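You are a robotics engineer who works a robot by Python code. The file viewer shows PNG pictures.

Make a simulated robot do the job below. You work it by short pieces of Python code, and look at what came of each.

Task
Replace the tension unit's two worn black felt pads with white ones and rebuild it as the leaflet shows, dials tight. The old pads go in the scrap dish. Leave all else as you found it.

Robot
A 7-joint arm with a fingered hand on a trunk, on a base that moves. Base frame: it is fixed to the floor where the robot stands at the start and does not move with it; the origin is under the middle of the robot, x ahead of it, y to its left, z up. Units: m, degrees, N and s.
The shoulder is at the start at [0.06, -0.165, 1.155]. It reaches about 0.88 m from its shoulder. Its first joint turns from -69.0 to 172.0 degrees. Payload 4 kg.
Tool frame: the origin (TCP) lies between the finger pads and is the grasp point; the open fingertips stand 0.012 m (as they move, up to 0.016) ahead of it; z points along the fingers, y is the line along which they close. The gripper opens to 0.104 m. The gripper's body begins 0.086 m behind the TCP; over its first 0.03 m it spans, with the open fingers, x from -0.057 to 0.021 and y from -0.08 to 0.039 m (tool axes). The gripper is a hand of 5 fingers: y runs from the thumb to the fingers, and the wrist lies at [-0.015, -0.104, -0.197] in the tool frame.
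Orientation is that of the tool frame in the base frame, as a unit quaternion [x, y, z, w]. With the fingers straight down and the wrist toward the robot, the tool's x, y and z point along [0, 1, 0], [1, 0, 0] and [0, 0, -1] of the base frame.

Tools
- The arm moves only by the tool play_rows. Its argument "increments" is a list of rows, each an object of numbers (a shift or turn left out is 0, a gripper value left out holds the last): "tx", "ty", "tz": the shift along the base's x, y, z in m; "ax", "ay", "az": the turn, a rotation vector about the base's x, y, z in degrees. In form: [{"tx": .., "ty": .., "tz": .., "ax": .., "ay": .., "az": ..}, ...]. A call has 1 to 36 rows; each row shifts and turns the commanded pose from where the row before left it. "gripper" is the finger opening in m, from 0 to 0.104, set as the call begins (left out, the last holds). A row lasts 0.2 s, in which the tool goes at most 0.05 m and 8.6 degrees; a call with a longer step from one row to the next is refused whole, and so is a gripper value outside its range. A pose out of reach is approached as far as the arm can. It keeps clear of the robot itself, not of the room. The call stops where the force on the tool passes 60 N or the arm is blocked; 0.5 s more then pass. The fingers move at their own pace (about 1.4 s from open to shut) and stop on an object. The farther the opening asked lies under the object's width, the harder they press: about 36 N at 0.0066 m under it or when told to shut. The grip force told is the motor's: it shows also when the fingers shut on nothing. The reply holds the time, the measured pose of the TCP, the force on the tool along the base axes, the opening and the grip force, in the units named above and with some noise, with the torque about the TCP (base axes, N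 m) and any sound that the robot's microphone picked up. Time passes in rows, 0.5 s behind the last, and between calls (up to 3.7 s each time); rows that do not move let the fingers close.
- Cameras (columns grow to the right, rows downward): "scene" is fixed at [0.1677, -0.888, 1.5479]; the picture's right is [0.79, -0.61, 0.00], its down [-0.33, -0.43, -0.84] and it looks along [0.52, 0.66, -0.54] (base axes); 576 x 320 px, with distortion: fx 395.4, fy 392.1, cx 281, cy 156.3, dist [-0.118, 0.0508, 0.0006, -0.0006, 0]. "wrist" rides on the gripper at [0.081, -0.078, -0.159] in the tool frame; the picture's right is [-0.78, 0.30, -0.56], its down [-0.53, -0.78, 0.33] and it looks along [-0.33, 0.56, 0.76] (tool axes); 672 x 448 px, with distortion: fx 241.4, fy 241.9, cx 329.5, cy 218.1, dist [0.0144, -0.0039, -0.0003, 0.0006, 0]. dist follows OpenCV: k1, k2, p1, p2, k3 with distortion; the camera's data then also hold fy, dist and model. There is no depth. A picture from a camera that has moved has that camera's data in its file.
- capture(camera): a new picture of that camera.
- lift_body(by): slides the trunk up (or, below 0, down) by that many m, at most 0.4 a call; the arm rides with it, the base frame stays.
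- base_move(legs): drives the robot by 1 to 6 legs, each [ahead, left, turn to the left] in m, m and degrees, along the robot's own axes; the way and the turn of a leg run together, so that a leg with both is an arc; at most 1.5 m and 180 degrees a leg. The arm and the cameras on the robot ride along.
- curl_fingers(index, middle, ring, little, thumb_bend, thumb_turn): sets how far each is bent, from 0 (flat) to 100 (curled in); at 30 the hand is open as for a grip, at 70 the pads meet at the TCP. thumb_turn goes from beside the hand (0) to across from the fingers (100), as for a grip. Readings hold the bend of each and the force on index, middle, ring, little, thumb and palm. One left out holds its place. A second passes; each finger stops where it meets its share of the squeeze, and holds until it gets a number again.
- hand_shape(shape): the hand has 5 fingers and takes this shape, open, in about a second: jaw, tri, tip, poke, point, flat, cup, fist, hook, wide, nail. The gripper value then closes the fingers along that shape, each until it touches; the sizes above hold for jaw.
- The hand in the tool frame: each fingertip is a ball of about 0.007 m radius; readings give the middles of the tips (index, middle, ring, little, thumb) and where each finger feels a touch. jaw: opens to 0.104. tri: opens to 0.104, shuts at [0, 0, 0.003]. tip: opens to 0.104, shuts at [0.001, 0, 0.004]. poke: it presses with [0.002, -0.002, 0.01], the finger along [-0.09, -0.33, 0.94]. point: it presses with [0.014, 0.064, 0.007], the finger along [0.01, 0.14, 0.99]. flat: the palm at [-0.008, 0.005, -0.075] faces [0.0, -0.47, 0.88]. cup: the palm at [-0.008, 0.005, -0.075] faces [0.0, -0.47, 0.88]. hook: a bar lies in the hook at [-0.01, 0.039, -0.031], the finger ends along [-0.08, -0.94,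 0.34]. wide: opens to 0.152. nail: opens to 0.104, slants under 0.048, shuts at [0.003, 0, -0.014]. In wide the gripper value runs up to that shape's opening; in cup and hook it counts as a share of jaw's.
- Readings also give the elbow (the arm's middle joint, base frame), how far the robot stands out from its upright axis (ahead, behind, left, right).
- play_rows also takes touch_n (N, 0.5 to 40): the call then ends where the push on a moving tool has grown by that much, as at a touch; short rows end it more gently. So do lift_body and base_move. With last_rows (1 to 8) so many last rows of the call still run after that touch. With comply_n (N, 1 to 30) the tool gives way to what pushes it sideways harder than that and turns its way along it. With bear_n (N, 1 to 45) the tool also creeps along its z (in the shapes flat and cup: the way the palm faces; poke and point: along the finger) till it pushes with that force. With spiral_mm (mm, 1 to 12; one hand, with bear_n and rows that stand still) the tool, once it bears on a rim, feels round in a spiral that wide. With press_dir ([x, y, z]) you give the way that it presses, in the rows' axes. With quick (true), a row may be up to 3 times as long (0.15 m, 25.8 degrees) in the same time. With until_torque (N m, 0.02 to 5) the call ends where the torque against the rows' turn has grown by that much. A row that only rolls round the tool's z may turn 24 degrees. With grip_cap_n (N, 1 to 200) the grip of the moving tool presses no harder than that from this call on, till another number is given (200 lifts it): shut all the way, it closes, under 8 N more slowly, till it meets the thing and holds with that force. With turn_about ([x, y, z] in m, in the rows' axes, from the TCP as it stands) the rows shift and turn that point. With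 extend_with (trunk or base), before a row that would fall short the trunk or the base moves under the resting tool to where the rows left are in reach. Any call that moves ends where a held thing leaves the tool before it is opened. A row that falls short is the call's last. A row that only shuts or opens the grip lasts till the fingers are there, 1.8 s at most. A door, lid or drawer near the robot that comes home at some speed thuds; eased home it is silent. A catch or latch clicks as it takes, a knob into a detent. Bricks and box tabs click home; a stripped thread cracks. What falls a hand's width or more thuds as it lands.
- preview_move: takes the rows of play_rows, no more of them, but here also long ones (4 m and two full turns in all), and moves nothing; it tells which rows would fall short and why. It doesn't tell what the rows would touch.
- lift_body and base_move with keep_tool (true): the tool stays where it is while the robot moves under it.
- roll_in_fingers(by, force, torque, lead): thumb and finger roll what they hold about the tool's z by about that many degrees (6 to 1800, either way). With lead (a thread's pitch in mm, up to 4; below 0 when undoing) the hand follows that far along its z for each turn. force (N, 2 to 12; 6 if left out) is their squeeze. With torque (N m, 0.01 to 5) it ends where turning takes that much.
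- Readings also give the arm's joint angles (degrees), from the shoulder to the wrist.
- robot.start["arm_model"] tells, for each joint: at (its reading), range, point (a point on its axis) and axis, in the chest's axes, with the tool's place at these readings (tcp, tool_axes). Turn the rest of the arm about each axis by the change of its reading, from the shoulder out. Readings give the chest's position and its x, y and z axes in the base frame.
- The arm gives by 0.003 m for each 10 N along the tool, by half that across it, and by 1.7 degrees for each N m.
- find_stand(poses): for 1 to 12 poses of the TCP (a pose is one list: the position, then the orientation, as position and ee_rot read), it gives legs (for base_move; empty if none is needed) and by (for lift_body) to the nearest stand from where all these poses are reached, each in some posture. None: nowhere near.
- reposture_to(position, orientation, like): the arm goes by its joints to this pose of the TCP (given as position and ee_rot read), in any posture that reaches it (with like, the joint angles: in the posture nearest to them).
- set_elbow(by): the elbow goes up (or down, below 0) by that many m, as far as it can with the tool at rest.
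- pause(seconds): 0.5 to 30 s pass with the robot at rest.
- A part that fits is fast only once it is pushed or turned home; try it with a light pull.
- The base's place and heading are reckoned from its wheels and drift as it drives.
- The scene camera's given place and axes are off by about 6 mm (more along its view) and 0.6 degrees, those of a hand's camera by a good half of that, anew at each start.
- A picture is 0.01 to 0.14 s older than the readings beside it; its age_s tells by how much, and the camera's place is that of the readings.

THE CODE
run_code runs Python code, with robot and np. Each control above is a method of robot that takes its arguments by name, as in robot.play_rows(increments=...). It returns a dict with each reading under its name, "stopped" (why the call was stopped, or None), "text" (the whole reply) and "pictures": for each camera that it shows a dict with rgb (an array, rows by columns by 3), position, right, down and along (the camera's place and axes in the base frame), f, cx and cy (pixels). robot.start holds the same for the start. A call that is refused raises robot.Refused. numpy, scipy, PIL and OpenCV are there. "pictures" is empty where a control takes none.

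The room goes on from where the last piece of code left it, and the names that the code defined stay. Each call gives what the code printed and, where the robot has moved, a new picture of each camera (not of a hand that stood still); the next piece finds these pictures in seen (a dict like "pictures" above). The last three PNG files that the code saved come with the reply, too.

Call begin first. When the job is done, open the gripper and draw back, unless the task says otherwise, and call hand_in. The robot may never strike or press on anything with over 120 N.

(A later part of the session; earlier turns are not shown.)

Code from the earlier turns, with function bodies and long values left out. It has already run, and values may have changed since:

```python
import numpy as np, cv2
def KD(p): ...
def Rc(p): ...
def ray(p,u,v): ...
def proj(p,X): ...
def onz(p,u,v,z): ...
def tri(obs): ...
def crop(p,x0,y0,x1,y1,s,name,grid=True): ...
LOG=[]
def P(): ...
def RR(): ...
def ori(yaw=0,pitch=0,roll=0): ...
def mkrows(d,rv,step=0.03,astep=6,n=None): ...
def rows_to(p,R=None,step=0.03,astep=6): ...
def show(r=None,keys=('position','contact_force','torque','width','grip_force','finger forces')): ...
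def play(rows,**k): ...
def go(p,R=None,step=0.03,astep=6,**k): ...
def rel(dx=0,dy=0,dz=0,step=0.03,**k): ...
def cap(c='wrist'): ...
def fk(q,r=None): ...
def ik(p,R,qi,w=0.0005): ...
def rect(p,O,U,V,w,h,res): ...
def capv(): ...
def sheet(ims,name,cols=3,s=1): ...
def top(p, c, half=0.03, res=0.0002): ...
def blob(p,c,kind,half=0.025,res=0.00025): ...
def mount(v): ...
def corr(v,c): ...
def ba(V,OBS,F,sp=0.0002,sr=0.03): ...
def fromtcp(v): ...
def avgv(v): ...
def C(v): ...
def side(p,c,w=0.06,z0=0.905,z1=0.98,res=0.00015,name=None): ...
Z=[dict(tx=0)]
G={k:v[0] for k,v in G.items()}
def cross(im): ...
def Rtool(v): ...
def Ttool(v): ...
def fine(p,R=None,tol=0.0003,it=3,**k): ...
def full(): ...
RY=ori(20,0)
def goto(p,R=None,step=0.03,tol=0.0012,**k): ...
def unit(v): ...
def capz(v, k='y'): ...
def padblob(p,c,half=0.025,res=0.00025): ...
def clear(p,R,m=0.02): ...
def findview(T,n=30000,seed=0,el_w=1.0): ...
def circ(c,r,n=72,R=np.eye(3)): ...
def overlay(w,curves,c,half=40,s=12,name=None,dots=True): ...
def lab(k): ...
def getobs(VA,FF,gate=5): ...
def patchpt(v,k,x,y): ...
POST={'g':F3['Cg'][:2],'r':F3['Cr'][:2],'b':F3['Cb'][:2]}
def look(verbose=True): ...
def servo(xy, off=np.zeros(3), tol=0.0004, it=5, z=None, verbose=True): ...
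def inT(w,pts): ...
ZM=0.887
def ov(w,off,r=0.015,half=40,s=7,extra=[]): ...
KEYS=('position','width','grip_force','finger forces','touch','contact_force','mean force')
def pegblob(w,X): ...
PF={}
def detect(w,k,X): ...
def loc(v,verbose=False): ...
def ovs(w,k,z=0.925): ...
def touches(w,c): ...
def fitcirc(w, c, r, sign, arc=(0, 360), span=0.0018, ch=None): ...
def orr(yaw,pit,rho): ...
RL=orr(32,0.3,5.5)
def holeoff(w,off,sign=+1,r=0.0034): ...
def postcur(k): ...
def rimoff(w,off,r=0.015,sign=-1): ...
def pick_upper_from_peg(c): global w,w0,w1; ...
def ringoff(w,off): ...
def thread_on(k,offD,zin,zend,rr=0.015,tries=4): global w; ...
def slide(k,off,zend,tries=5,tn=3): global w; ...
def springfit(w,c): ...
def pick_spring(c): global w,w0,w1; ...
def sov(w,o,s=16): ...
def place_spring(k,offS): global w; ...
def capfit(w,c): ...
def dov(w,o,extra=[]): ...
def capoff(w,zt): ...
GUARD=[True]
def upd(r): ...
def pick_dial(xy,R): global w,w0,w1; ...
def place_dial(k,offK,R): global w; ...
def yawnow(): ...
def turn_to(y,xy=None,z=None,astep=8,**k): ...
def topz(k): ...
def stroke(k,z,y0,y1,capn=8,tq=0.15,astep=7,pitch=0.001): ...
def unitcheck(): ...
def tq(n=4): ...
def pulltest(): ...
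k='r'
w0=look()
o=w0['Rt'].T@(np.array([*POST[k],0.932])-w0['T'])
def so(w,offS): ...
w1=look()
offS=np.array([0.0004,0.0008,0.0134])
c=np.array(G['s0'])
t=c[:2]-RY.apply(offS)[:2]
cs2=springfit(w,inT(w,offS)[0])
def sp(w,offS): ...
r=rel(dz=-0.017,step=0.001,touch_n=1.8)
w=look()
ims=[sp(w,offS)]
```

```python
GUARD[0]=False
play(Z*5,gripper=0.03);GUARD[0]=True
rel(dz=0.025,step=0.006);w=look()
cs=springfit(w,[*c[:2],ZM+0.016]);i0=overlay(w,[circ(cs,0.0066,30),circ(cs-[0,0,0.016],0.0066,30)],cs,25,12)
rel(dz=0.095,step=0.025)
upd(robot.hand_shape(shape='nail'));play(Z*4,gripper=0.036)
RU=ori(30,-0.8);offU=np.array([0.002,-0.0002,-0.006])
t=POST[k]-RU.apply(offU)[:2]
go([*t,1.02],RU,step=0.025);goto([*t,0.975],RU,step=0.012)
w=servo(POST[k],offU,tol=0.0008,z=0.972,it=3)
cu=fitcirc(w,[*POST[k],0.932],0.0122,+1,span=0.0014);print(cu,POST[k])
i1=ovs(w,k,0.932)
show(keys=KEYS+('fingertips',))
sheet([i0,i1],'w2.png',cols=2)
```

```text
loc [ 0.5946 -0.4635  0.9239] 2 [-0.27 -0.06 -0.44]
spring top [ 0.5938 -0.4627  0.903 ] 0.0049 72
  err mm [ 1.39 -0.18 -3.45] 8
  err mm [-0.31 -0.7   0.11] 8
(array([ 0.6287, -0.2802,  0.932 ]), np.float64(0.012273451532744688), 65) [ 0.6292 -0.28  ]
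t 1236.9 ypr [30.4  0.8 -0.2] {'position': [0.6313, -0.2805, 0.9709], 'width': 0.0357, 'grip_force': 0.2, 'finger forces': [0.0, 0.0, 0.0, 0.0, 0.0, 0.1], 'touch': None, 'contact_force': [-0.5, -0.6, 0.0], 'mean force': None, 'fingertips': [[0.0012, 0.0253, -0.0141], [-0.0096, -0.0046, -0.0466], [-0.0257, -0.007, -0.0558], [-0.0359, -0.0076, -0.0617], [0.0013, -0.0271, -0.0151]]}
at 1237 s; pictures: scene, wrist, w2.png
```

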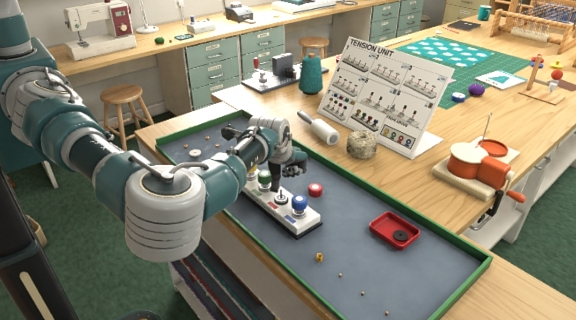

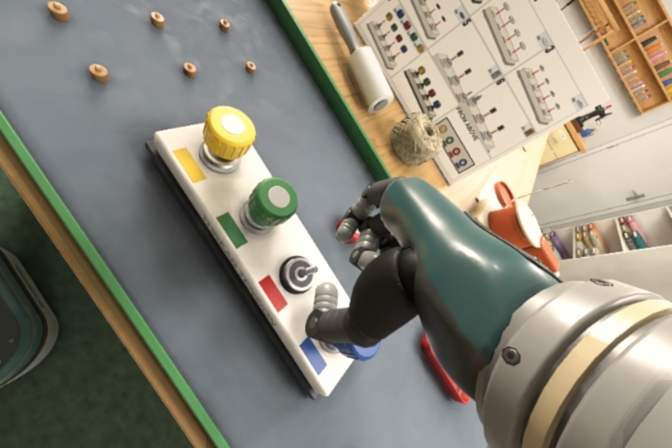

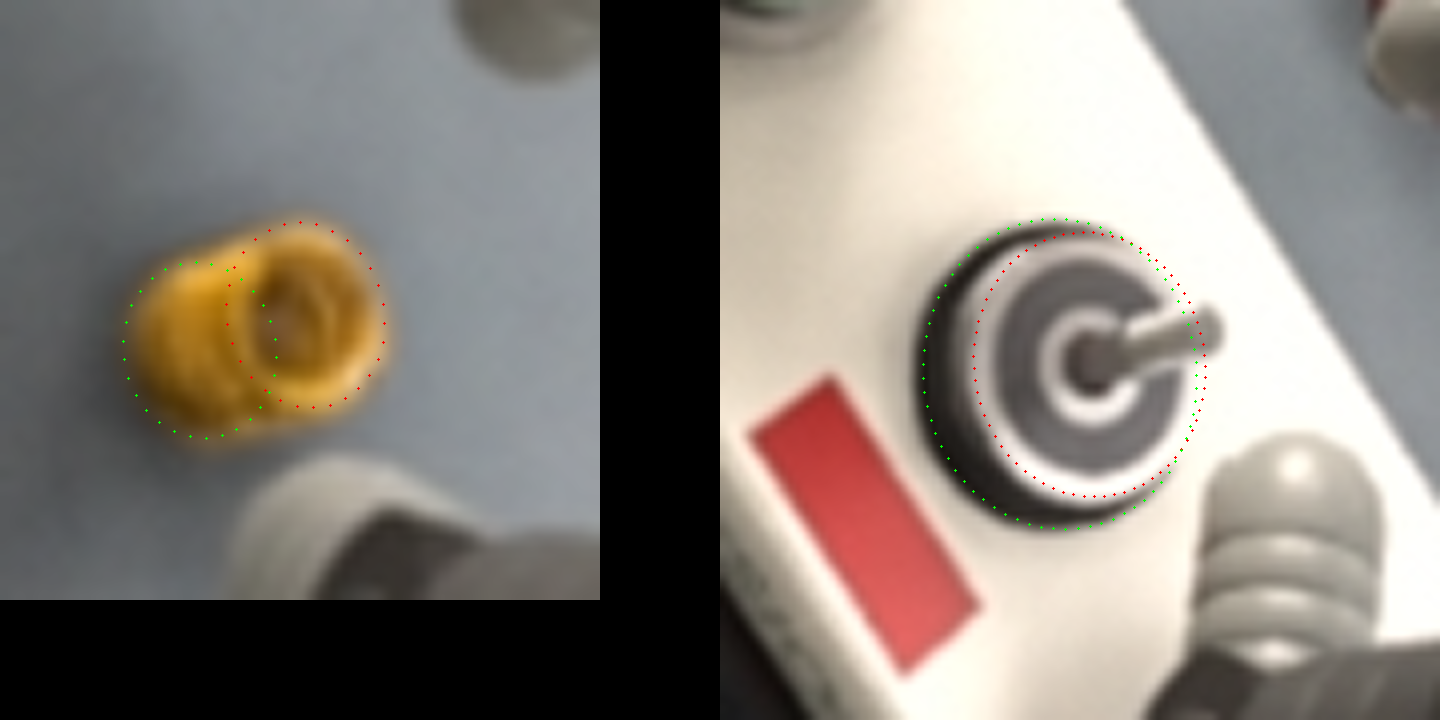

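```python
r=rel(dz=-0.040,step=0.004,touch_n=2.2);show(keys=KEYS)
assert not r['stopped']
w=servo(POST[k],offU,tol=0.0007,z=0.931,it=4)
r=rel(dz=-0.007,step=0.002,touch_n=2.2);show(keys=KEYS)
w=servo(POST[k],offU,tol=0.0005,z=0.923,it=6)
show(keys=KEYS)
i0=ovs(w,k,0.932)
r=play(Z*10,gripper=0.0,grip_cap_n=4);show(keys=KEYS)
w0=look();touches(w0,POST[k]);o=w0['Rt'].T@(np.array([*POST[k],0.932])-w0['T']);print(o)
sheet([i0,ov(w0,o,half=45,s=8)],'w2.png',cols=2)
```

```text
t 1239.4 ypr [30.4  0.8 -0.2] {'position': [0.6305, -0.2819, 0.9332], 'width': 0.0357, 'grip_force': 0.0, 'finger forces': [0.0, 0.0, 0.0, 0.0, 0.0, 0.0], 'touch': None, 'contact_force': [0.6, -0.4, 0.4], 'mean force': None}  
  err mm [ 0.04  0.51 -2.06] 6
  err mm [ 0.99 -0.82 -0.64] 6
  err mm [-1.12 -0.55  1.87] 6
  err mm [ 0.92  1.11 -0.53] 6
  err mm [ 0.61  0.27 -0.13] 6
t 1242.7 ypr [30.3  0.8 -0.2] {'position': [0.6322, -0.2818, 0.9227], 'width': 0.0357, 'grip_force': 0.1, 'finger forces': [0.1, 0.1, 0.1, 0.1, 0.1, 0.0], 'touch': None, 'contact_force': [0.2, 0.3, 0.1], 'mean force': None}  
  err mm [-0.36  0.59  0.29] 6
  err mm [ 0.29  0.51 -0.05] 6
  err mm [ 0.66 -0.19 -0.76] 6
  err mm [-0.26 -0.48 -0.34] 6
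  err mm [ 0.8   0.46 -0.44] 6
  err mm [-0.41  0.09  0.36] 6
t 1245.2 ypr [30.3  0.8 -0.2] {'position': [0.6315, -0.2804, 0.9225], 'width': 0.0357, 'grip_force': 0.0, 'finger forces': [0.0, 0.0, 0.1, 0.0, 0.0, 0.0], 'touch': None, 'contact_force': [-0.5, -0.5, -0.2], 'mean force': None}  
t 1248.0 ypr [30.3  0.8 -0.2] {'position': [0.6314, -0.2811, 0.9223], 'width': 0.0232, 'grip_force': 4.1, 'finger forces': [5.2, 0.0, 0.0, 0.0, 6.2, 0.0], 'touch': [[0.0013, 0.0133, -0.0089], None, None, None, [0.0037, -0.016, -0.0091]], 'contact_force': [-1.5, -0.2, 1.6], 'mean force': [-0.11, -0.05, 1.16]}  
loc [ 0.6304 -0.2819  0.9234] 6 [-0.29  0.33 -1.63]
  touch i r 13.6 z 0.9321
  touch t r 15.8 z 0.9327
[ 0.0022 -0.0003 -0.0086]
at 1248 s; pictures: scene, wrist, w2.png
```

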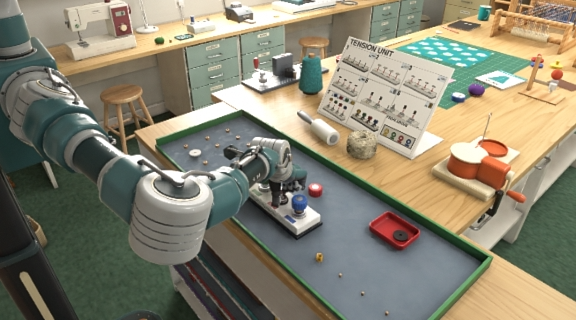

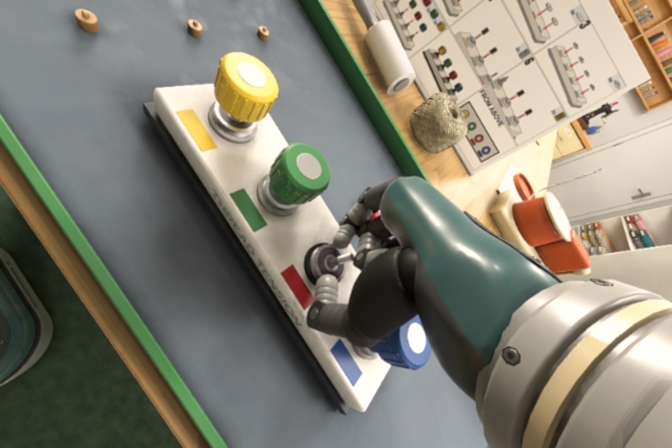

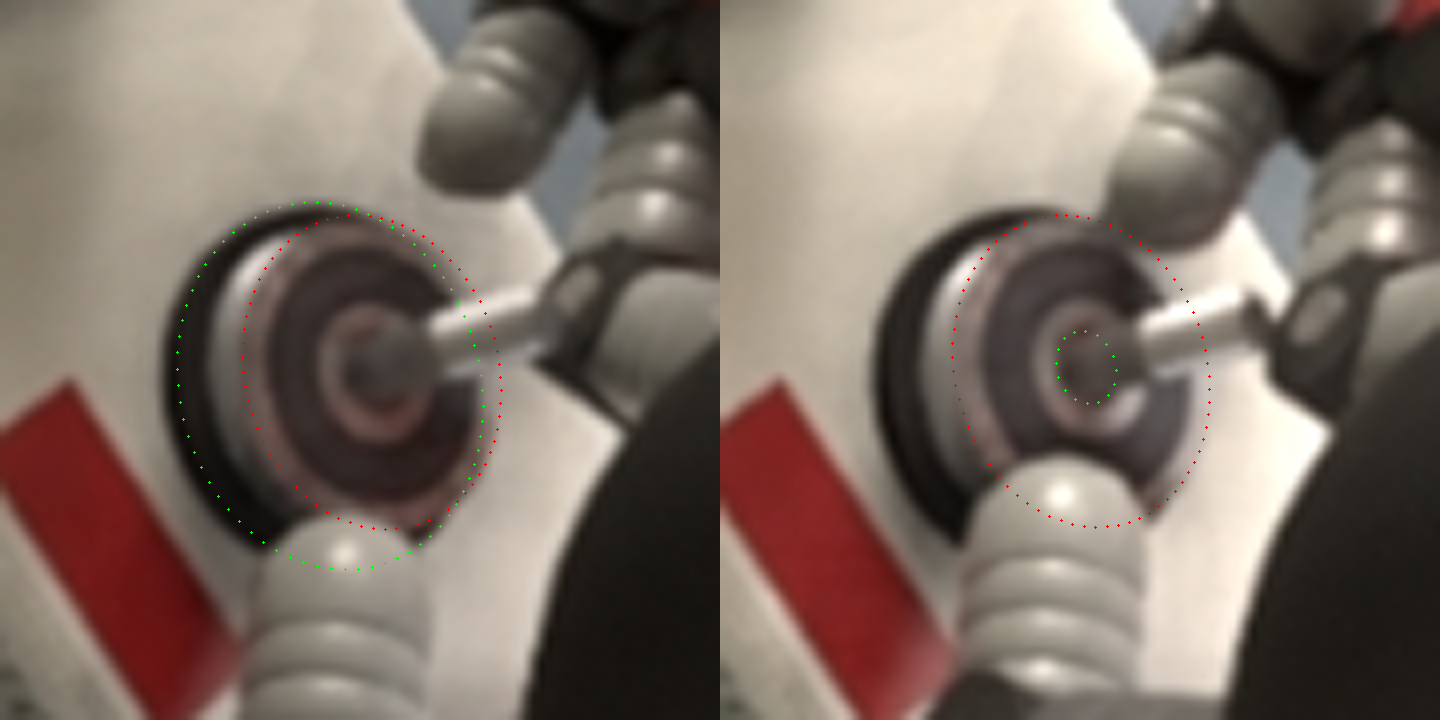

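```python
for i,l in enumerate(LOG):
    if l.get('touch') and l['position'] and 0.85<l['position'][2]<0.96 and 0.015<l['width']<0.027 and l['position'][0]<0.65 and abs(l['position'][1]+0.148)<0.01 and l['time_s']<800:
        print(i,l['time_s'],l['position'],l['width'],l['touch'][0],l['touch'][4],l['finger forces'],l['contact_force'])
```

```text
6, -1.1, -0.5]
88 119.1 [0.6267, -0.1498, 0.9595] 0.0268 [0.0028, 0.0168, 0.0039] [0.0021, -0.0171, 0.0014] [22.5, 0.1, 0.0, 0.1, 20.6, 0.1] [3.0, -0.5, 0.8]
89 119.9 [0.6268, -0.1496, 0.9597] 0.0268 [0.0029, 0.0171, 0.0036] [0.0023, -0.0174, 0.0015] [22.0, 0.0, 0.0, 0.1, 19.6, 0.1] [4.5, -1.3, 0.3]
179 350.4 [0.6244, -0.1485, 0.9355] 0.0223 [0.0001, 0.014, 0.0043] [0.0004, -0.0143, 0.0038] [2.6, 0.1, 0.1, 0.1, 4.5, 0.0] [-1.4, -0.4, 0.4]
180 352.0 [0.6268, -0.1484, 0.9438] 0.0189 [-0.0001, 0.0115, 0.0055] [-0.0001, -0.0053, 0.0018] [2.2, 0.0, 0.1, 0.0, 0.6, 0.0] [1.7, 0.6, -0.1]
192 372.0 [0.6254, -0.1488, 0.9356] 0.0238 [0.0002, 0.0131, 0.0037] [-0.0001, -0.0142, 0.0031] [5.9, 0.1, 0.0, 0.1, 6.3, 0.0] [0.0, -0.6, -0.6]
193 373.4 [0.6277, -0.1471, 0.9439] 0.019 [-0.0004, 0.0088, 0.0039] [-0.0002, -0.0066, 0.0022] [4.4, 0.0, 0.0, 0.1, 2.7, 0.0] [2.6, 2.0, -0.6]
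215 402.5 [0.6253, -0.149, 0.9244] 0.0209 [0.0014, 0.0118, -0.0074] [0.0006, -0.0154, -0.0081] [6.4, 0.1, 0.1, 0.0, 8.4, 0.1] [0.2, 0.8, 0.4]
216 403.6 [0.627, -0.1507, 0.9315] 0.0204 [0.0009, 0.0131, -0.007] [0.0023, -0.0148, -0.0081] [6.1, 0.0, 0.0, 0.1, 8.5, 0.0] [-0.3, -0.1, 1.1]
242 433.6 [0.6265, -0.1497, 0.9188] 0.024 None [-0.0008, -0.0154, -0.0065] [0.0, 0.0, 0.1, 0.1, 1.8, 0.1] [0.3, -0.7, 1.1]
243 435.4 [0.6261, -0.1495, 0.918] 0.0257 None [-0.001, -0.0143, -0.0077] [0.0, 0.0, 0.1, 0.0, 4.8, 0.0] [-2.1, -1.6, 3.3]
277 478.5 [0.6263, -0.1514, 0.9167] 0.0263 [-0.0017, 0.0149, -0.0076] [-0.0016, -0.0165, -0.0075] [0.5, 0.0, 0.0, 0.0, 3.8, 0.0] [1.1, -0.8, 3.7]
278 480.3 [0.6258, -0.1517, 0.9172] 0.0224 [0.0054, 0.0124, -0.0076] [-0.0001, -0.0135, -0.0082] [4.4, 0.0, 0.0, 0.0, 3.3, 0.1] [0.3, -0.2, 3.3]
293 494.5 [0.6277, -0.1506, 0.919] 0.0267 None [-0.0022, -0.0177, -0.0068] [0.0, 0.1, 0.0, 0.0, 3.1, 0.0] [0.0, 1.0, 2.7]
296 498.8 [0.6259, -0.1509, 0.9181] 0.0268 None [-0.0026, -0.016, -0.0074] [0.0, 0.0, 0.0, 0.0, 3.0, 0.1] [-0.5, -0.5, 2.3]
356 568.6 [0.6241, -0.1483, 0.9176] 0.0261 [0.0063, 0.0162, -0.0062] [-0.0006, -0.0157, -0.0068] [2.1, 0.1, 0.0, 0.0, 2.1, 0.1] [-0.2, -1.0, 4.0]
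357 570.8 [0.6243, -0.1483, 0.9178] 0.0234 [0.0, 0.0139, -0.0079] [-0.0005, -0.0146, -0.0068] [5.7, 0.0, 0.1, 0.0, 6.0, 0.0] [0.0, 0.1, 3.1]
358 571.7 [0.6249, -0.1483, 0.9222] 0.023 [-0.0025, 0.0134, -0.0077] [0.0016, -0.0145, -0.0066] [3.6, 0.0, 0.0, 0.0, 3.6, 0.0] [1.2, 0.4, 0.0]
359 573.2 [0.6231, -0.1474, 0.9425] 0.0229 [-0.0016, 0.0145, -0.0076] [-0.0015, -0.0138, -0.0067] [3.6, 0.0, 0.1, 0.1, 3.7, 0.0] [0.5, 0.3, -0.4]
360 576.2 [0.6232, -0.1473, 0.9424] 0.0229 [-0.0017, 0.0136, -0.008] [-0.0003, -0.0138, -0.0072] [3.7, 0.0, 0.0, 0.1, 3.7, 0.1] [0.3, -0.5, -0.7]
377 600.3 [0.6258, -0.1508, 0.9266] 0.0268 [-0.002, 0.0166, -0.0069] [-0.0021, -0.0164, -0.0065] [6.1, 0.0, 0.1, 0.0, 6.1, 0.0] [-0.2, 0.2, -0.9]
408 646.4 [0.6242, -0.1498, 0.9591] 0.026 [-0.0021, 0.0154, -0.007] [-0.0021, -0.0163, -0.0077] [5.7, 0.1, 0.1, 0.1, 5.7, 0.0] [-0.6, -1.4, 0.1]
409 647.0 [0.625, -0.1473, 0.9562] 0.026 [-0.002, 0.0158, -0.0069] [-0.0023, -0.0175, -0.0071] [5.6, 0.0, 0.0, 0.0, 5.7, 0.1] [-0.1, 0.5, -0.1]
410 647.5 [0.625, -0.1476, 0.9566] 0.026 [-0.0023, 0.0161, -0.0073] [-0.0022, -0.0174, -0.0071] [5.7, 0.0, 0.0, 0.1, 5.7, 0.0] [-0.6, 0.3, 0.0]
411 648.2 [0.6259, -0.1487, 0.9547] 0.026 [-0.002, 0.0163, -0.0071] [-0.002, -0.0178, -0.0069] [5.7, 0.1, 0.0, 0.0, 5.6, 0.0] [0.5, -0.4, 0.0]
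412 648.6 [0.6257, -0.1476, 0.9558] 0.026 [-0.0018, 0.0153, -0.0075] [-0.0024, -0.0168, -0.0065] [5.8, 0.0, 0.1, 0.1, 5.7, 0.0] [-0.4, 0.0, -0.8]
413 649.1 [0.6257, -0.1477, 0.9556] 0.026 [-0.0023, 0.0156, -0.0071] [-0.0032, -0.0166, -0.0073] [5.8, 0.0, 0.1, 0.0, 5.7, 0.0] [0.2, -0.7, 0.5]
414 649.7 [0.6272, -0.1489, 0.956] 0.026 [-0.0021, 0.0157, -0.007] [-0.0017, -0.0169, -0.007] [5.7, 0.0, 0.0, 0.1, 5.7, 0.0] [-0.2, -0.4, -0.5]
415 650.2 [0.6274, -0.1491, 0.9561] 0.026 [-0.0018, 0.0161, -0.0073] [-0.0019, -0.0166, -0.0059] [5.6, 0.0, 0.0, 0.1, 5.7, 0.1] [0.1, 0.1, 0.8]
416 650.9 [0.6255, -0.1485, 0.9547] 0.026 [-0.0025, 0.0156, -0.0072] [-0.0016, -0.017, -0.0073] [5.7, 0.0, 0.0, 0.1, 5.7, 0.1] [0.3, 0.6, 1.0]
417 651.4 [0.6253, -0.1485, 0.9546] 0.026 [-0.0032, 0.0156, -0.0068] [-0.0016, -0.0169, -0.0067] [5.7, 0.0, 0.0, 0.0, 5.7, 0.0] [-0.8, 0.6, -0.6]
418 651.9 [0.6261, -0.1478, 0.9564] 0.026 [-0.0017, 0.0158, -0.0074] [-0.0025, -0.0164, -0.0073] [5.7, 0.0, 0.0, 0.0, 5.6, 0.0] [-0.8, -0.7, 0.3]
419 654.4 [0.6247, -0.1476, 0.9445] 0.0259 [-0.0021, 0.0159, -0.0068] [-0.0021, -0.0178, -0.0073] [5.8, 0.0, 0.1, 0.1, 5.7, 0.0] [0.8, 1.2, -0.4]
420 657.5 [0.6248, -0.1479, 0.9192] 0.0259 [-0.0018, 0.0154, -0.0074] [-0.0024, -0.018, -0.0074] [5.9, 1.5, 0.0, 0.0, 5.8, 0.0] [1.0, -1.1, 2.2]
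421 658.8 [0.6252, -0.1493, 0.917] 0.0257 [-0.0012, 0.0156, -0.007] [-0.0017, -0.0173, -0.0064] [5.7, 0.0, 0.0, 0.0, 5.7, 0.1] [0.0, 0.1, 0.6]
435 678.6 [0.6255, -0.1502, 0.9546] 0.0221 [-0.0022, 0.0132, -0.0083] [-0.0015, -0.0156, -0.0069] [4.4, 0.0, 0.0, 0.1, 4.6, 0.1] [0.0, -0.2, 0.2]
436 679.2 [0.6258, -0.1485, 0.9548] 0.0221 [-0.0025, 0.0142, -0.0073] [-0.0008, -0.0147, -0.0077] [4.6, 0.1, 0.1, 0.0, 4.5, 0.0] [0.5, 0.4, 1.0]
437 679.7 [0.6257, -0.1486, 0.9548] 0.0221 [-0.002, 0.0129, -0.0084] [-0.0005, -0.0153, -0.0071] [4.5, 0.1, 0.1, 0.0, 4.5, 0.1] [0.3, 0.1, 0.1]
438 680.4 [0.6254, -0.1493, 0.9547] 0.0221 [-0.0021, 0.0133, -0.0076] [-0.0012, -0.0148, -0.0072] [4.5, 0.0, 0.1, 0.0, 4.5, 0.1] [0.7, -0.5, 0.1]
439 680.9 [0.6263, -0.1487, 0.9538] 0.0221 [-0.0018, 0.0132, -0.0078] [-0.0012, -0.0144, -0.0071] [4.5, 0.0, 0.0, 0.1, 4.6, 0.0] [0.7, 0.8, 0.2]
440 682.8 [0.6267, -0.148, 0.9498] 0.0221 [-0.0018, 0.0131, -0.0079] [0.0, -0.0154, -0.0072] [4.7, 0.0, 0.0, 0.1, 4.7, 0.0] [-0.5, 0.2, 0.4]
441 683.5 [0.6265, -0.1484, 0.9497] 0.0221 [-0.0027, 0.0135, -0.0075] [-0.0004, -0.0149, -0.0066] [4.8, 0.0, 0.1, 0.0, 5.5, 0.0] [-0.2, -1.3, -0.1]
442 684.4 [0.6243, -0.1489, 0.9497] 0.022 [-0.0021, 0.0124, -0.0082] [-0.0019, -0.0146, -0.0072] [4.9, 0.0, 0.0, 0.0, 4.9, 0.0] [0.2, -0.9, 0.0]
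443 685.9 [0.6253, -0.1496, 0.9441] 0.022 [-0.0014, 0.0129, -0.008] [-0.0004, -0.0142, -0.0065] [5.1, 0.0, 0.0, 0.0, 4.1, 0.0] [1.0, -0.3, 0.1]
444 688.8 [0.6258, -0.1487, 0.9194] 0.022 [-0.0021, 0.0129, -0.008] [-0.001, -0.0139, -0.0069] [4.8, 0.0, 0.1, 0.1, 4.7, 0.1] [0.3, -0.8, 0.2]
445 689.5 [0.6243, -0.1489, 0.9172] 0.022 [-0.0005, 0.0131, -0.008] [-0.0009, -0.0141, -0.0065] [5.4, 0.1, 0.0, 0.1, 4.8, 0.0] [-0.1, -0.7, 0.7]
459 710.1 [0.6257, -0.1471, 0.956] 0.02 [-0.0012, 0.0121, -0.0071] [0.0015, -0.0143, -0.0084] [4.3, 0.0, 0.0, 0.0, 7.2, 0.0] [-0.6, 0.1, -0.3]
460 710.6 [0.6274, -0.1484, 0.956] 0.02 [-0.0005, 0.0114, -0.007] [0.0019, -0.0154, -0.0086] [4.2, 0.0, 0.0, 0.0, 7.3, 0.0] [0.3, 0.6, 0.3]
461 711.1 [0.627, -0.1483, 0.9557] 0.02 [-0.001, 0.0117, -0.0067] [0.0016, -0.0147, -0.0083] [4.3, 0.1, 0.0, 0.0, 7.3, 0.1] [-0.2, -0.3, -1.0]
462 711.6 [0.6266, -0.149, 0.9563] 0.02 [-0.0007, 0.0117, -0.007] [0.0019, -0.0149, -0.0078] [4.2, 0.0, 0.1, 0.0, 7.3, 0.0] [-0.4, -0.6, -0.3]
463 712.1 [0.6278, -0.148, 0.9558] 0.02 [-0.0008, 0.0125, -0.0068] [0.0012, -0.0144, -0.0078] [4.2, 0.0, 0.1, 0.0, 7.3, 0.1] [-0.2, 0.2, 0.8]
464 712.6 [0.6272, -0.1509, 0.956] 0.02 [-0.0011, 0.0121, -0.0072] [0.0018, -0.0153, -0.0085] [4.4, 0.0, 0.0, 0.0, 7.3, 0.0] [0.4, 0.0, -0.7]
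465 713.1 [0.6275, -0.1493, 0.9567] 0.02 [-0.001, 0.0124, -0.007] [0.0013, -0.0148, -0.008] [4.3, 0.0, 0.1, 0.0, 7.3, 0.1] [-0.2, -0.3, -0.9]
466 715.8 [0.6271, -0.1481, 0.946] 0.02 [-0.0012, 0.0118, -0.0066] [0.0023, -0.0148, -0.0079] [4.1, 0.0, 0.0, 0.1, 8.1, 0.0] [0.1, -1.1, 0.1]
467 717.4 [0.6261, -0.1477, 0.9394] 0.0197 [0.0007, 0.0115, -0.0078] [0.0025, -0.0164, -0.0078] [6.4, 0.0, 0.0, 0.0, 10.3, 0.0] [-1.2, -2.4, 0.4]
468 717.9 [0.6279, -0.1487, 0.9394] 0.0195 [0.0009, 0.0122, -0.0084] [0.0033, -0.0144, -0.0083] [8.0, 0.1, 0.0, 0.0, 11.4, 0.0] [-0.1, -0.4, 1.4]
469 719.8 [0.6264, -0.1482, 0.9237] 0.0195 [0.001, 0.0117, -0.0077] [0.0027, -0.0153, -0.0081] [8.2, 0.1, 0.1, 0.1, 11.1, 0.0] [0.0, -0.5, -0.1]
at 1248 s; pictures: none, as the robot has not moved
```

```python
r=play([dict(tz=0.003)]*3+Z);show(keys=KEYS)
w1=look();ims=[ov(w1,o,half=40,s=9,extra=postcur(k))]
sheet(ims,'w2.png',cols=1)
```

```text
t 1249.3 ypr [30.4  0.8 -0. ] {'position': [0.6305, -0.282, 0.9301], 'width': 0.0233, 'grip_force': 3.4, 'finger forces': [5.4, 0.1, 0.0, 0.1, 5.6, 0.0], 'touch': [[0.0013, 0.0134, -0.0084], None, None, None, [0.0029, -0.0154, -0.0099]], 'contact_force': [0.1, 0.1, 0.4], 'mean force': None}  
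loc [ 0.6303 -0.2816  0.9317] 6 [ 0.06 -0.61 -1.  ]
at 1249 s; pictures: scene, wrist, w2.png
```

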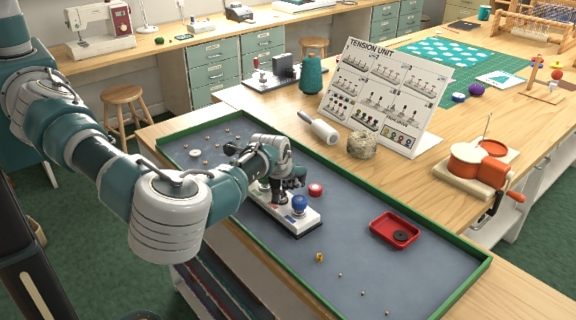

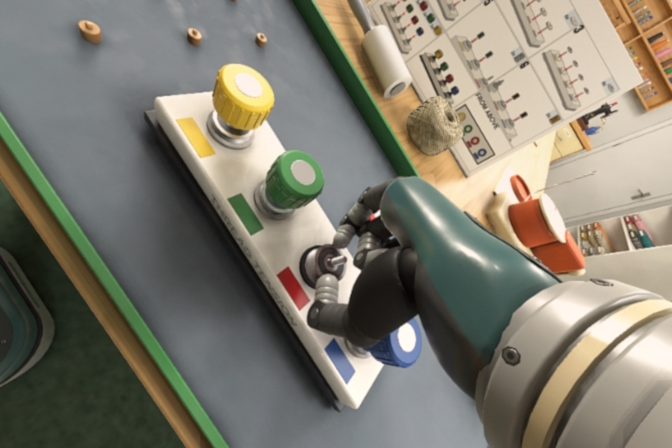

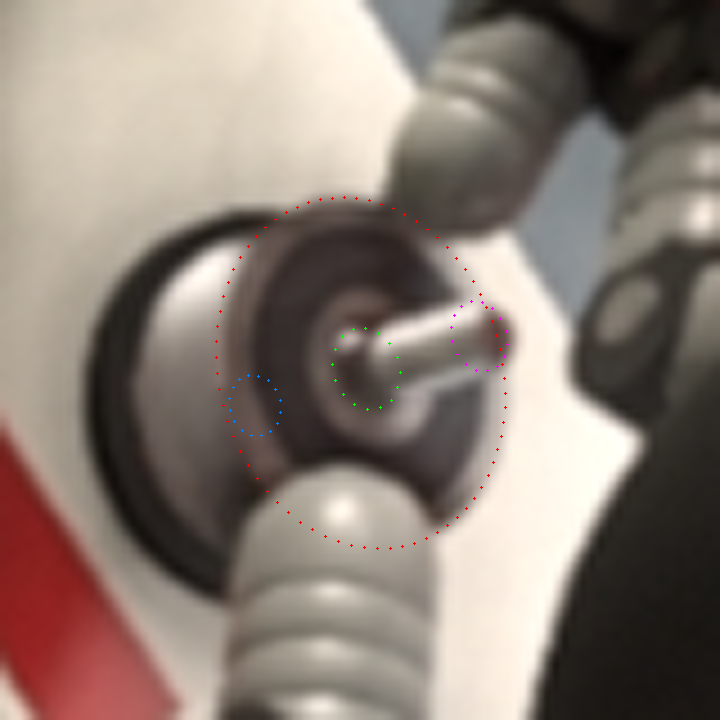

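```python
r=play([dict(tz=0.004)]*8+Z);show(keys=KEYS)
r=rel(dz=0.04,step=0.008);show(keys=KEYS)
w=look();offD=ringoff(w,o);ims=[ov(w,offD,half=35,s=9)]
c=np.array(PF['c0']);print(c)
t=c[:2]-RU.apply(offD)[:2]
go([0.72,-0.22,1.005],RU,step=0.015);go([*t,1.0],RU,step=0.015);goto([*t,0.915],RU,step=0.01)
show(keys=KEYS)
w=look();offD=ringoff(w,offD)
w=servo(c[:2],offD,tol=0.0005,z=0.8995,it=7)
ims.append(ov(w,offD,half=35,s=9,extra=[circ([*c[:2],0.8955],0.006)]))
sheet(ims,'w2.png',cols=2)
```

```text
t 1251.3 ypr [30.3  0.8 -0.3] {'position': [0.6315, -0.2798, 0.9637], 'width': 0.0234, 'grip_force': 3.9, 'finger forces': [6.3, 0.0, 0.0, 0.1, 6.4, 0.0], 'touch': [[0.0008, 0.0129, -0.0078], None, None, None, [0.0014, -0.016, -0.0083]], 'contact_force': [-0.8, 0.0, -0.1], 'mean force': None}  
t 1252.8 ypr [30.3  0.7 -0.1] {'position': [0.6302, -0.2803, 1.0033], 'width': 0.0228, 'grip_force': 3.6, 'finger forces': [7.0, 0.0, 0.0, 0.0, 6.7, 0.0], 'touch': [[0.0012, 0.0128, -0.0082], None, None, None, [0.0027, -0.0162, -0.0084]], 'contact_force': [0.6, -0.2, 0.3], 'mean force': None}  
loc [ 0.631  -0.2811  1.0033] 8 [ 0.31 -0.15 -0.45]
ring [ 0.0022  0.     -0.0086] 0.0123 66 [ 0.002  -0.     -0.0086] 0.0066 72
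[ 0.741  -0.0278  0.8925]
t 1261.4 ypr [29.6  0.9  0.1] {'position': [0.7417, -0.029, 0.9141], 'width': 0.0228, 'grip_force': 4.3, 'finger forces': [7.7, 0.0, 0.0, 0.1, 7.1, 0.0], 'touch': [[0.0013, 0.012, -0.0086], None, None, None, [0.0027, -0.0157, -0.0076]], 'contact_force': [-1.0, -0.5, 0.2], 'mean force': None}  
loc [ 0.7417 -0.0296  0.9136] 8 [-0.03  0.44  0.16]
ring [ 0.002  -0.0001 -0.0086] 0.0123 65 [ 0.0019 -0.0001 -0.0086] 0.0066 72
  err mm [  0.24   0.09 -14.06] 8
  err mm [ 0.44 -0.2  -0.53] 7
  err mm [ 0.2  -0.18  0.5 ] 7
  err mm [ 0.27 -0.11  0.52] 7
  err mm [-0.01  0.24  0.1 ] 7
at 1264 s; pictures: scene, wrist, w2.png
```

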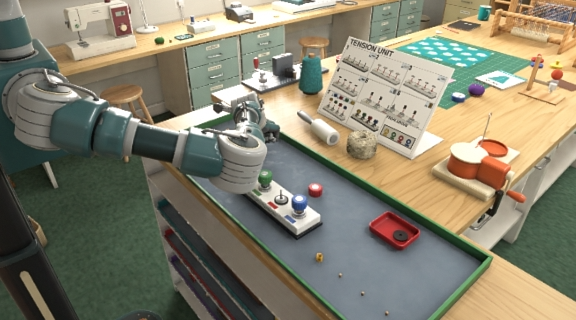

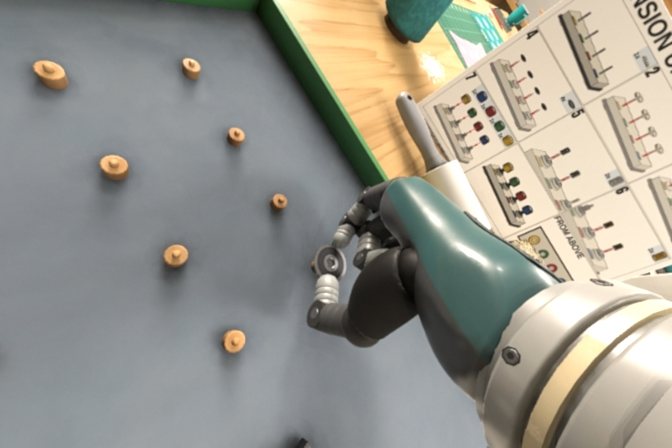

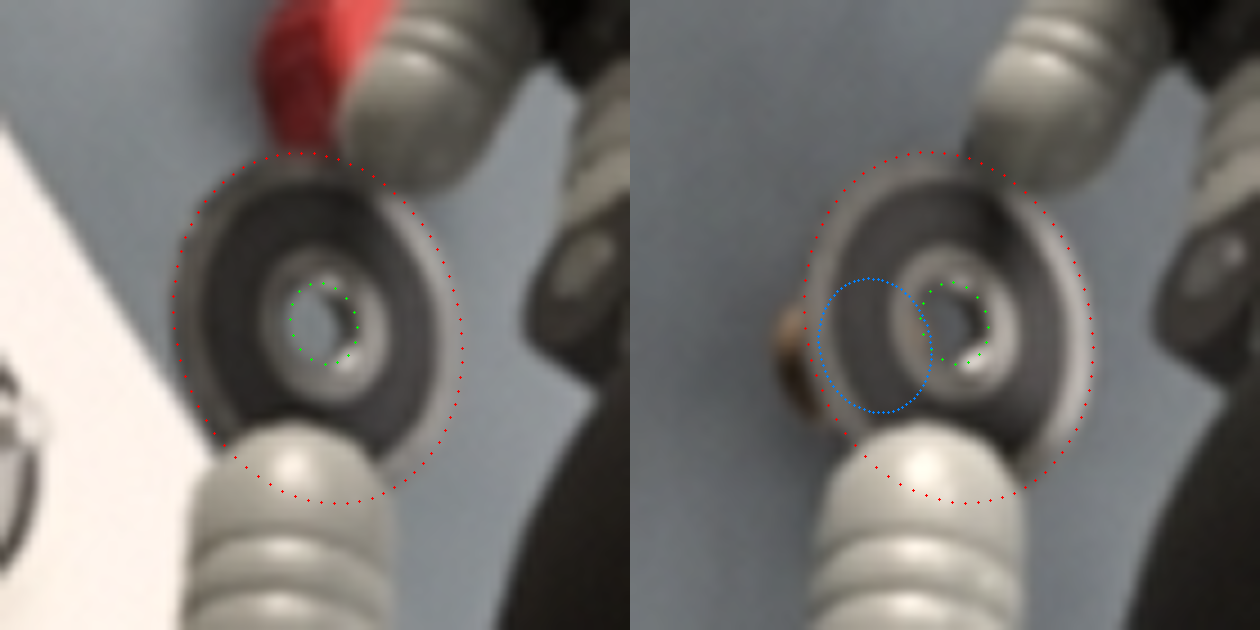

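```python
r=rel(dz=-0.011,step=0.001,touch_n=1.8);show(keys=KEYS)
w=look();ims=[ov(w,offD,half=35,s=9,extra=[circ([*c[:2],0.8955],0.006)])]
print('TCP z',w['T'][2])
if w['T'][2]<0.8918:
    GUARD[0]=False;play(Z*6,gripper=0.04);GUARD[0]=True
    rel(dz=0.025,step=0.005);w=look()
    cd=fitcirc(w,[*c[:2],0.899],0.015,-1);print(cd,c)
    ims.append(overlay(w,[circ(cd[0],0.015)],cd[0],35,9))
sheet(ims,'w2.png',cols=2)
```

```text
t 1266.3 ypr [29.6  0.9  0.1] {'position': [0.7415, -0.03, 0.8906], 'width': 0.0228, 'grip_force': 3.7, 'finger forces': [7.7, 0.1, 0.1, 0.1, 7.3, 0.0], 'touch': [[0.0003, 0.0133, -0.0079], None, None, None, [0.0028, -0.0157, -0.0084]], 'contact_force': [-0.7, -0.4, 0.1], 'mean force': None}  
loc [ 0.7416 -0.0298  0.8908] 6 [-0.22 -0.65 -0.73]
TCP z 0.8907683814444607
loc [ 0.7412 -0.0302  0.9146] 6 [-0.8  -0.19 -0.28]
(array([ 0.7397, -0.028 ,  0.899 ]), np.float64(0.015058910837487584), 70) [ 0.741  -0.0278  0.8925]
at 1270 s; pictures: scene, wrist, w2.png
```

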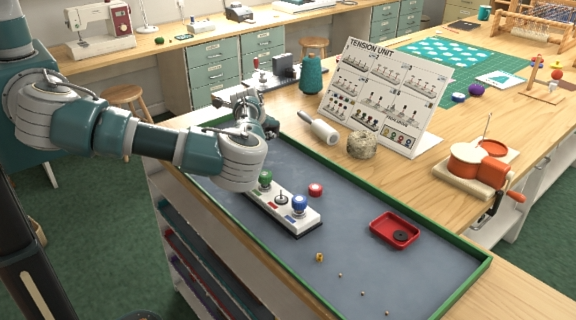

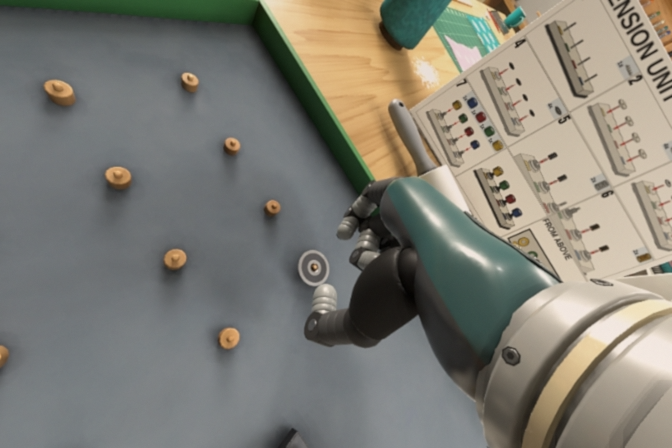

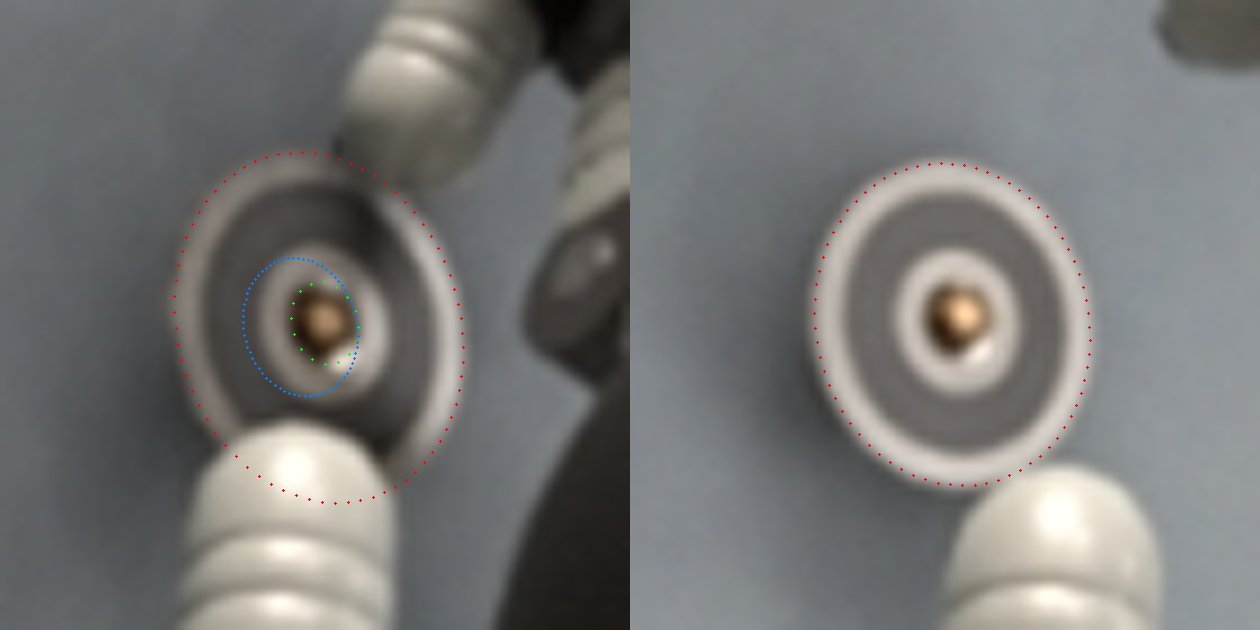

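```python
offL=np.array([0.0,0.0009,-0.0072])
rel(dz=0.09,step=0.02);play(Z*2,gripper=0.036)
t=POST[k]-RL.apply(offL)[:2]
go([*t,1.005],RL,step=0.025);goto([*t,0.97],RL,step=0.012)
w=servo(POST[k],offL,tol=0.0009,z=0.968,it=2)
cl=fitcirc(w,[*POST[k],0.9255],0.015,-1,span=0.0016);print(cl,POST[k])
cp=fitcirc(w,[*POST[k],0.9245],0.018,+1,span=0.0016);print(cp)
i0=ovs(w,k)
r=rel(dz=-0.036,step=0.004,touch_n=2.2);show(keys=KEYS)
assert not r['stopped']
w=servo(POST[k],offL,tol=0.0008,z=0.927,it=3)
cl2=fitcirc(w,[*POST[k],0.9255],0.015,-1,span=0.0016);print(cl2,POST[k])
sheet([i0,ovs(w,k)],'w2.png',cols=2)
```

```text
err mm [-0.4   0.58 -1.28] 8
  err mm [-0.06  0.64 -0.38] 7
(array([ 0.6294, -0.2801,  0.9255]), np.float64(0.01514016557907973), 68) [ 0.6292 -0.28  ]
(array([ 0.6287, -0.2801,  0.9245]), np.float64(0.0182612185118989), 63)
t 1280.0 ypr [32.3 -0.3  5.8] {'position': [0.6305, -0.2797, 0.9312], 'width': 0.036, 'grip_force': 0.1, 'finger forces': [0.0, 0.1, 0.0, 0.0, 0.0, 0.0], 'touch': None, 'contact_force': [0.6, 0.4, 0.1], 'mean force': None}  
  err mm [-1.26 -0.31 -4.05] 6
  err mm [0.8  0.29 0.44] 6
  err mm [ 0.76 -0.09  0.57] 5
(array([ 0.6294, -0.2803,  0.9255]), np.float64(0.015197145753083095), 57) [ 0.6292 -0.28  ]
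at 1281 s; pictures: scene, wrist, w2.png
```

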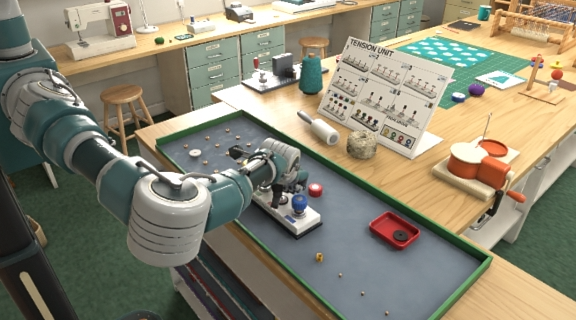

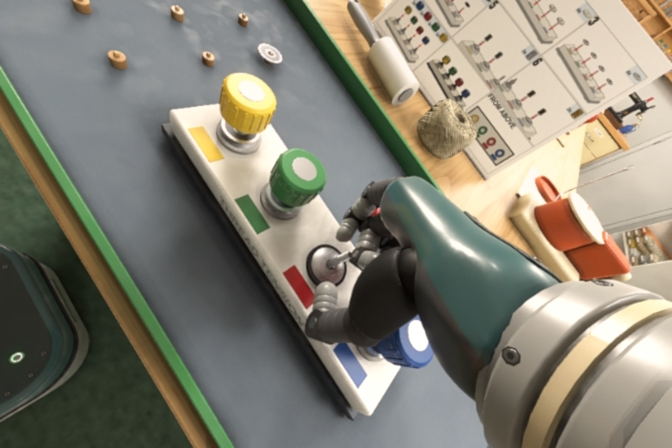

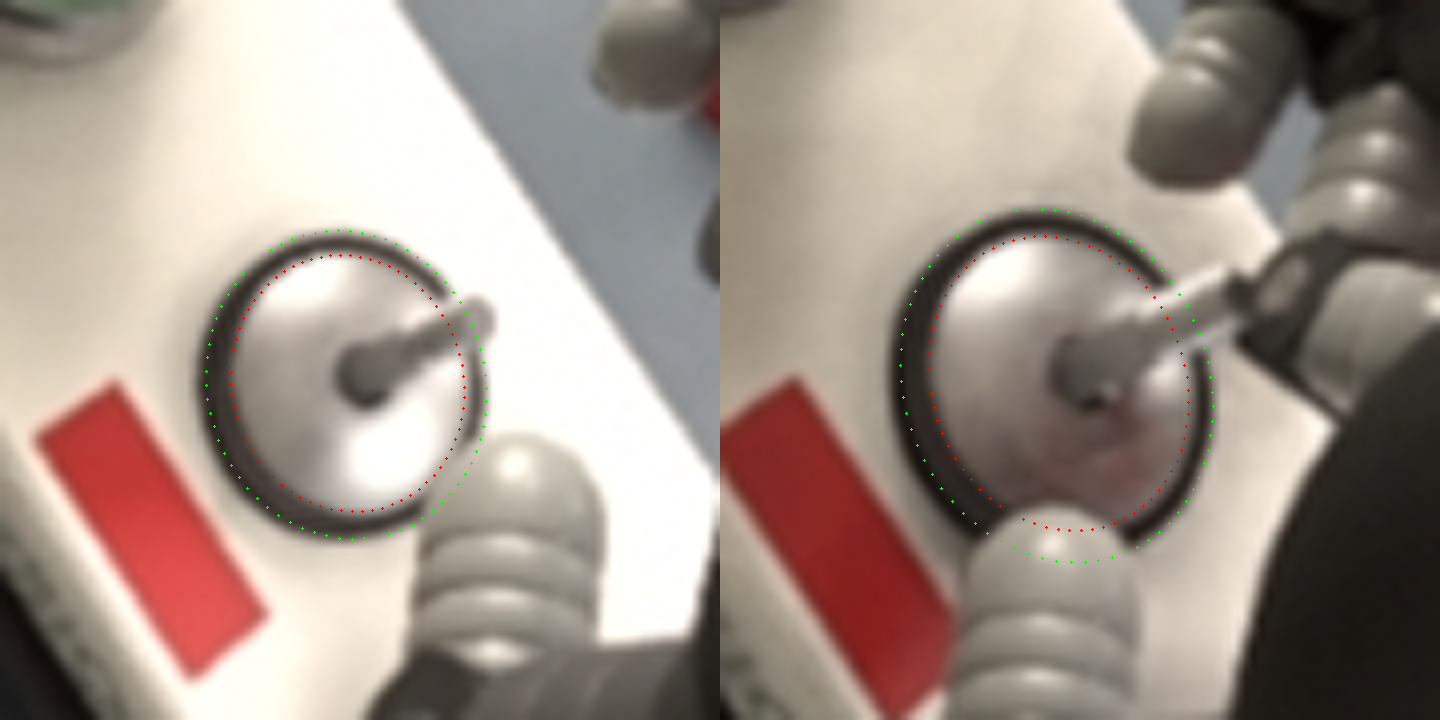

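```python
play(Z*5,gripper=0.0262)
w=servo(POST[k],offL,tol=0.0004,z=0.9205,it=10)
show(keys=KEYS)
r=play(Z*10,bear_n=3);show(keys=KEYS+('fingertips',))
w=look();touches(w,POST[k]);print((inT(w,offL)[0][:2]-POST[k])*1000)
sheet([ovs(w,k)],'w2.png',cols=1)
```

```text
err mm [ 0.72 -0.1  -5.86] 5
  err mm [-0.16 -0.08 -1.06] 5
  err mm [-0.46  0.67 -0.48] 5
  err mm [-0.4   0.48 -0.4 ] 5
  err mm [ 0.39  0.62 -0.83] 5
  err mm [ 0.94  0.74 -0.22] 5
  err mm [-0.28  0.    0.07] 5
t 1286.0 ypr [32.1 -0.5  5.8] {'position': [0.6293, -0.2793, 0.9207], 'width': 0.0273, 'grip_force': 0.0, 'finger forces': [0.0, 0.0, 0.0, 0.0, 0.0, 0.0], 'touch': None, 'contact_force': [-0.9, -0.3, 0.3], 'mean force': None}  
t 1288.4 ypr [32.1 -0.5  5.8] {'position': [0.6288, -0.2795, 0.9181], 'width': 0.0261, 'grip_force': 0.2, 'finger forces': [1.5, 0.1, 0.1, 0.1, 2.9, 0.0], 'touch': [[0.0047, 0.0158, -0.0068], None, None, None, [-0.0015, -0.0169, -0.008]], 'contact_force': [0.6, -0.2, 4.8], 'mean force': [-0.5, -0.16, 2.59], 'fingertips': [[0.0016, 0.0206, -0.0142], [-0.009, -0.0041, -0.047], [-0.0247, -0.007, -0.0549], [-0.0366, -0.0072, -0.0624], [0.002, -0.0204, -0.0153]]}  
loc [ 0.628  -0.2792  0.9176] 4 [-0.46 -0.19 -0.51]
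  touch i r 16.1 z 0.9249
  touch t r 17.5 z 0.9253
[-0.0645  0.6825]
at 1288 s; pictures: scene, wrist, w2.png
```

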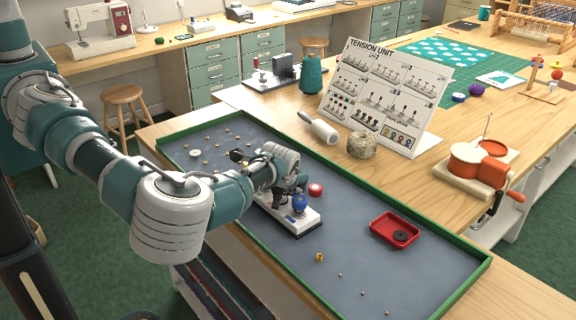

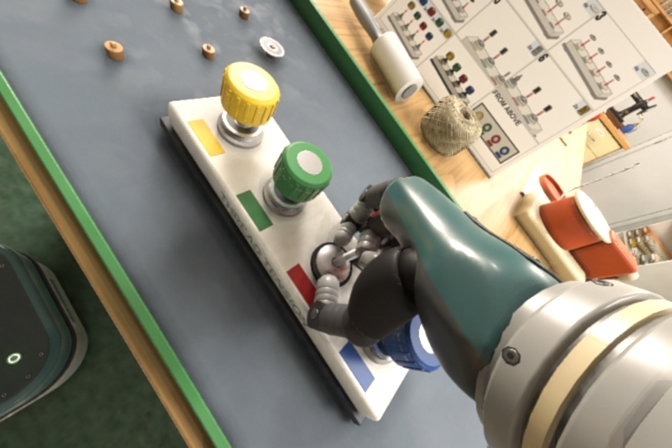

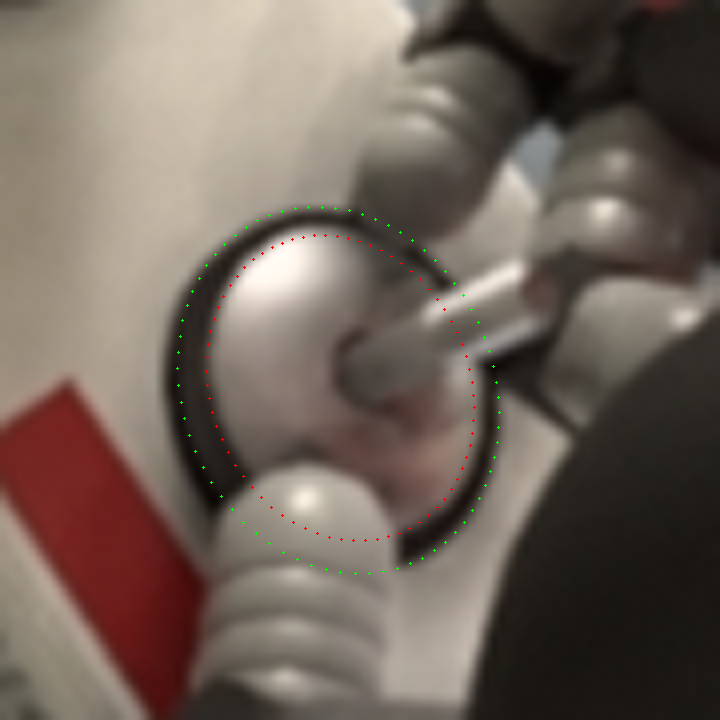

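```python
r=play(Z*10,gripper=0.0,grip_cap_n=5,bear_n=3);show(keys=KEYS)
w0=look();touches(w0,POST[k]);o=w0['Rt'].T@(np.array([*POST[k],0.925])-w0['T']);print(o)
r=play([dict(tz=0.003)]*2+Z);show(keys=KEYS)
w1=look()
sheet([ovs(w0,k),ov(w1,o,half=45,s=8,extra=postcur(k))],'w2.png',cols=2)
```

```text
t 1290.6 ypr [32.3 -0.5  5.8] {'position': [0.6285, -0.2796, 0.9183], 'width': 0.0243, 'grip_force': 4.8, 'finger forces': [6.5, 0.0, 0.1, 0.0, 7.3, 0.1], 'touch': [[-0.0015, 0.0146, -0.0085], None, None, None, [0.0012, -0.0147, -0.0073]], 'contact_force': [-0.1, 0.4, 3.0], 'mean force': [0.6, 0.14, 3.01]}  
loc [ 0.6277 -0.2793  0.918 ] 4 [-0.37 -0.22 -0.64]
  touch i r 13.7 z 0.9264
  touch t r 15.7 z 0.9254
[-0.0007  0.0009 -0.0071]
t 1291.5 ypr [32.3 -0.5  5.8] {'position': [0.6293, -0.2807, 0.9237], 'width': 0.0243, 'grip_force': 4.8, 'finger forces': [4.7, 0.0, 0.0, 0.0, 4.4, 0.1], 'touch': [[-0.0019, 0.0147, -0.0079], None, None, None, [0.0017, -0.015, -0.0064]], 'contact_force': [0.0, 0.8, -0.5], 'mean force': None}  
loc [ 0.6284 -0.28    0.9232] 3 [-1.23 -0.08 -0.28]
at 1292 s; pictures: scene, wrist, w2.png
```

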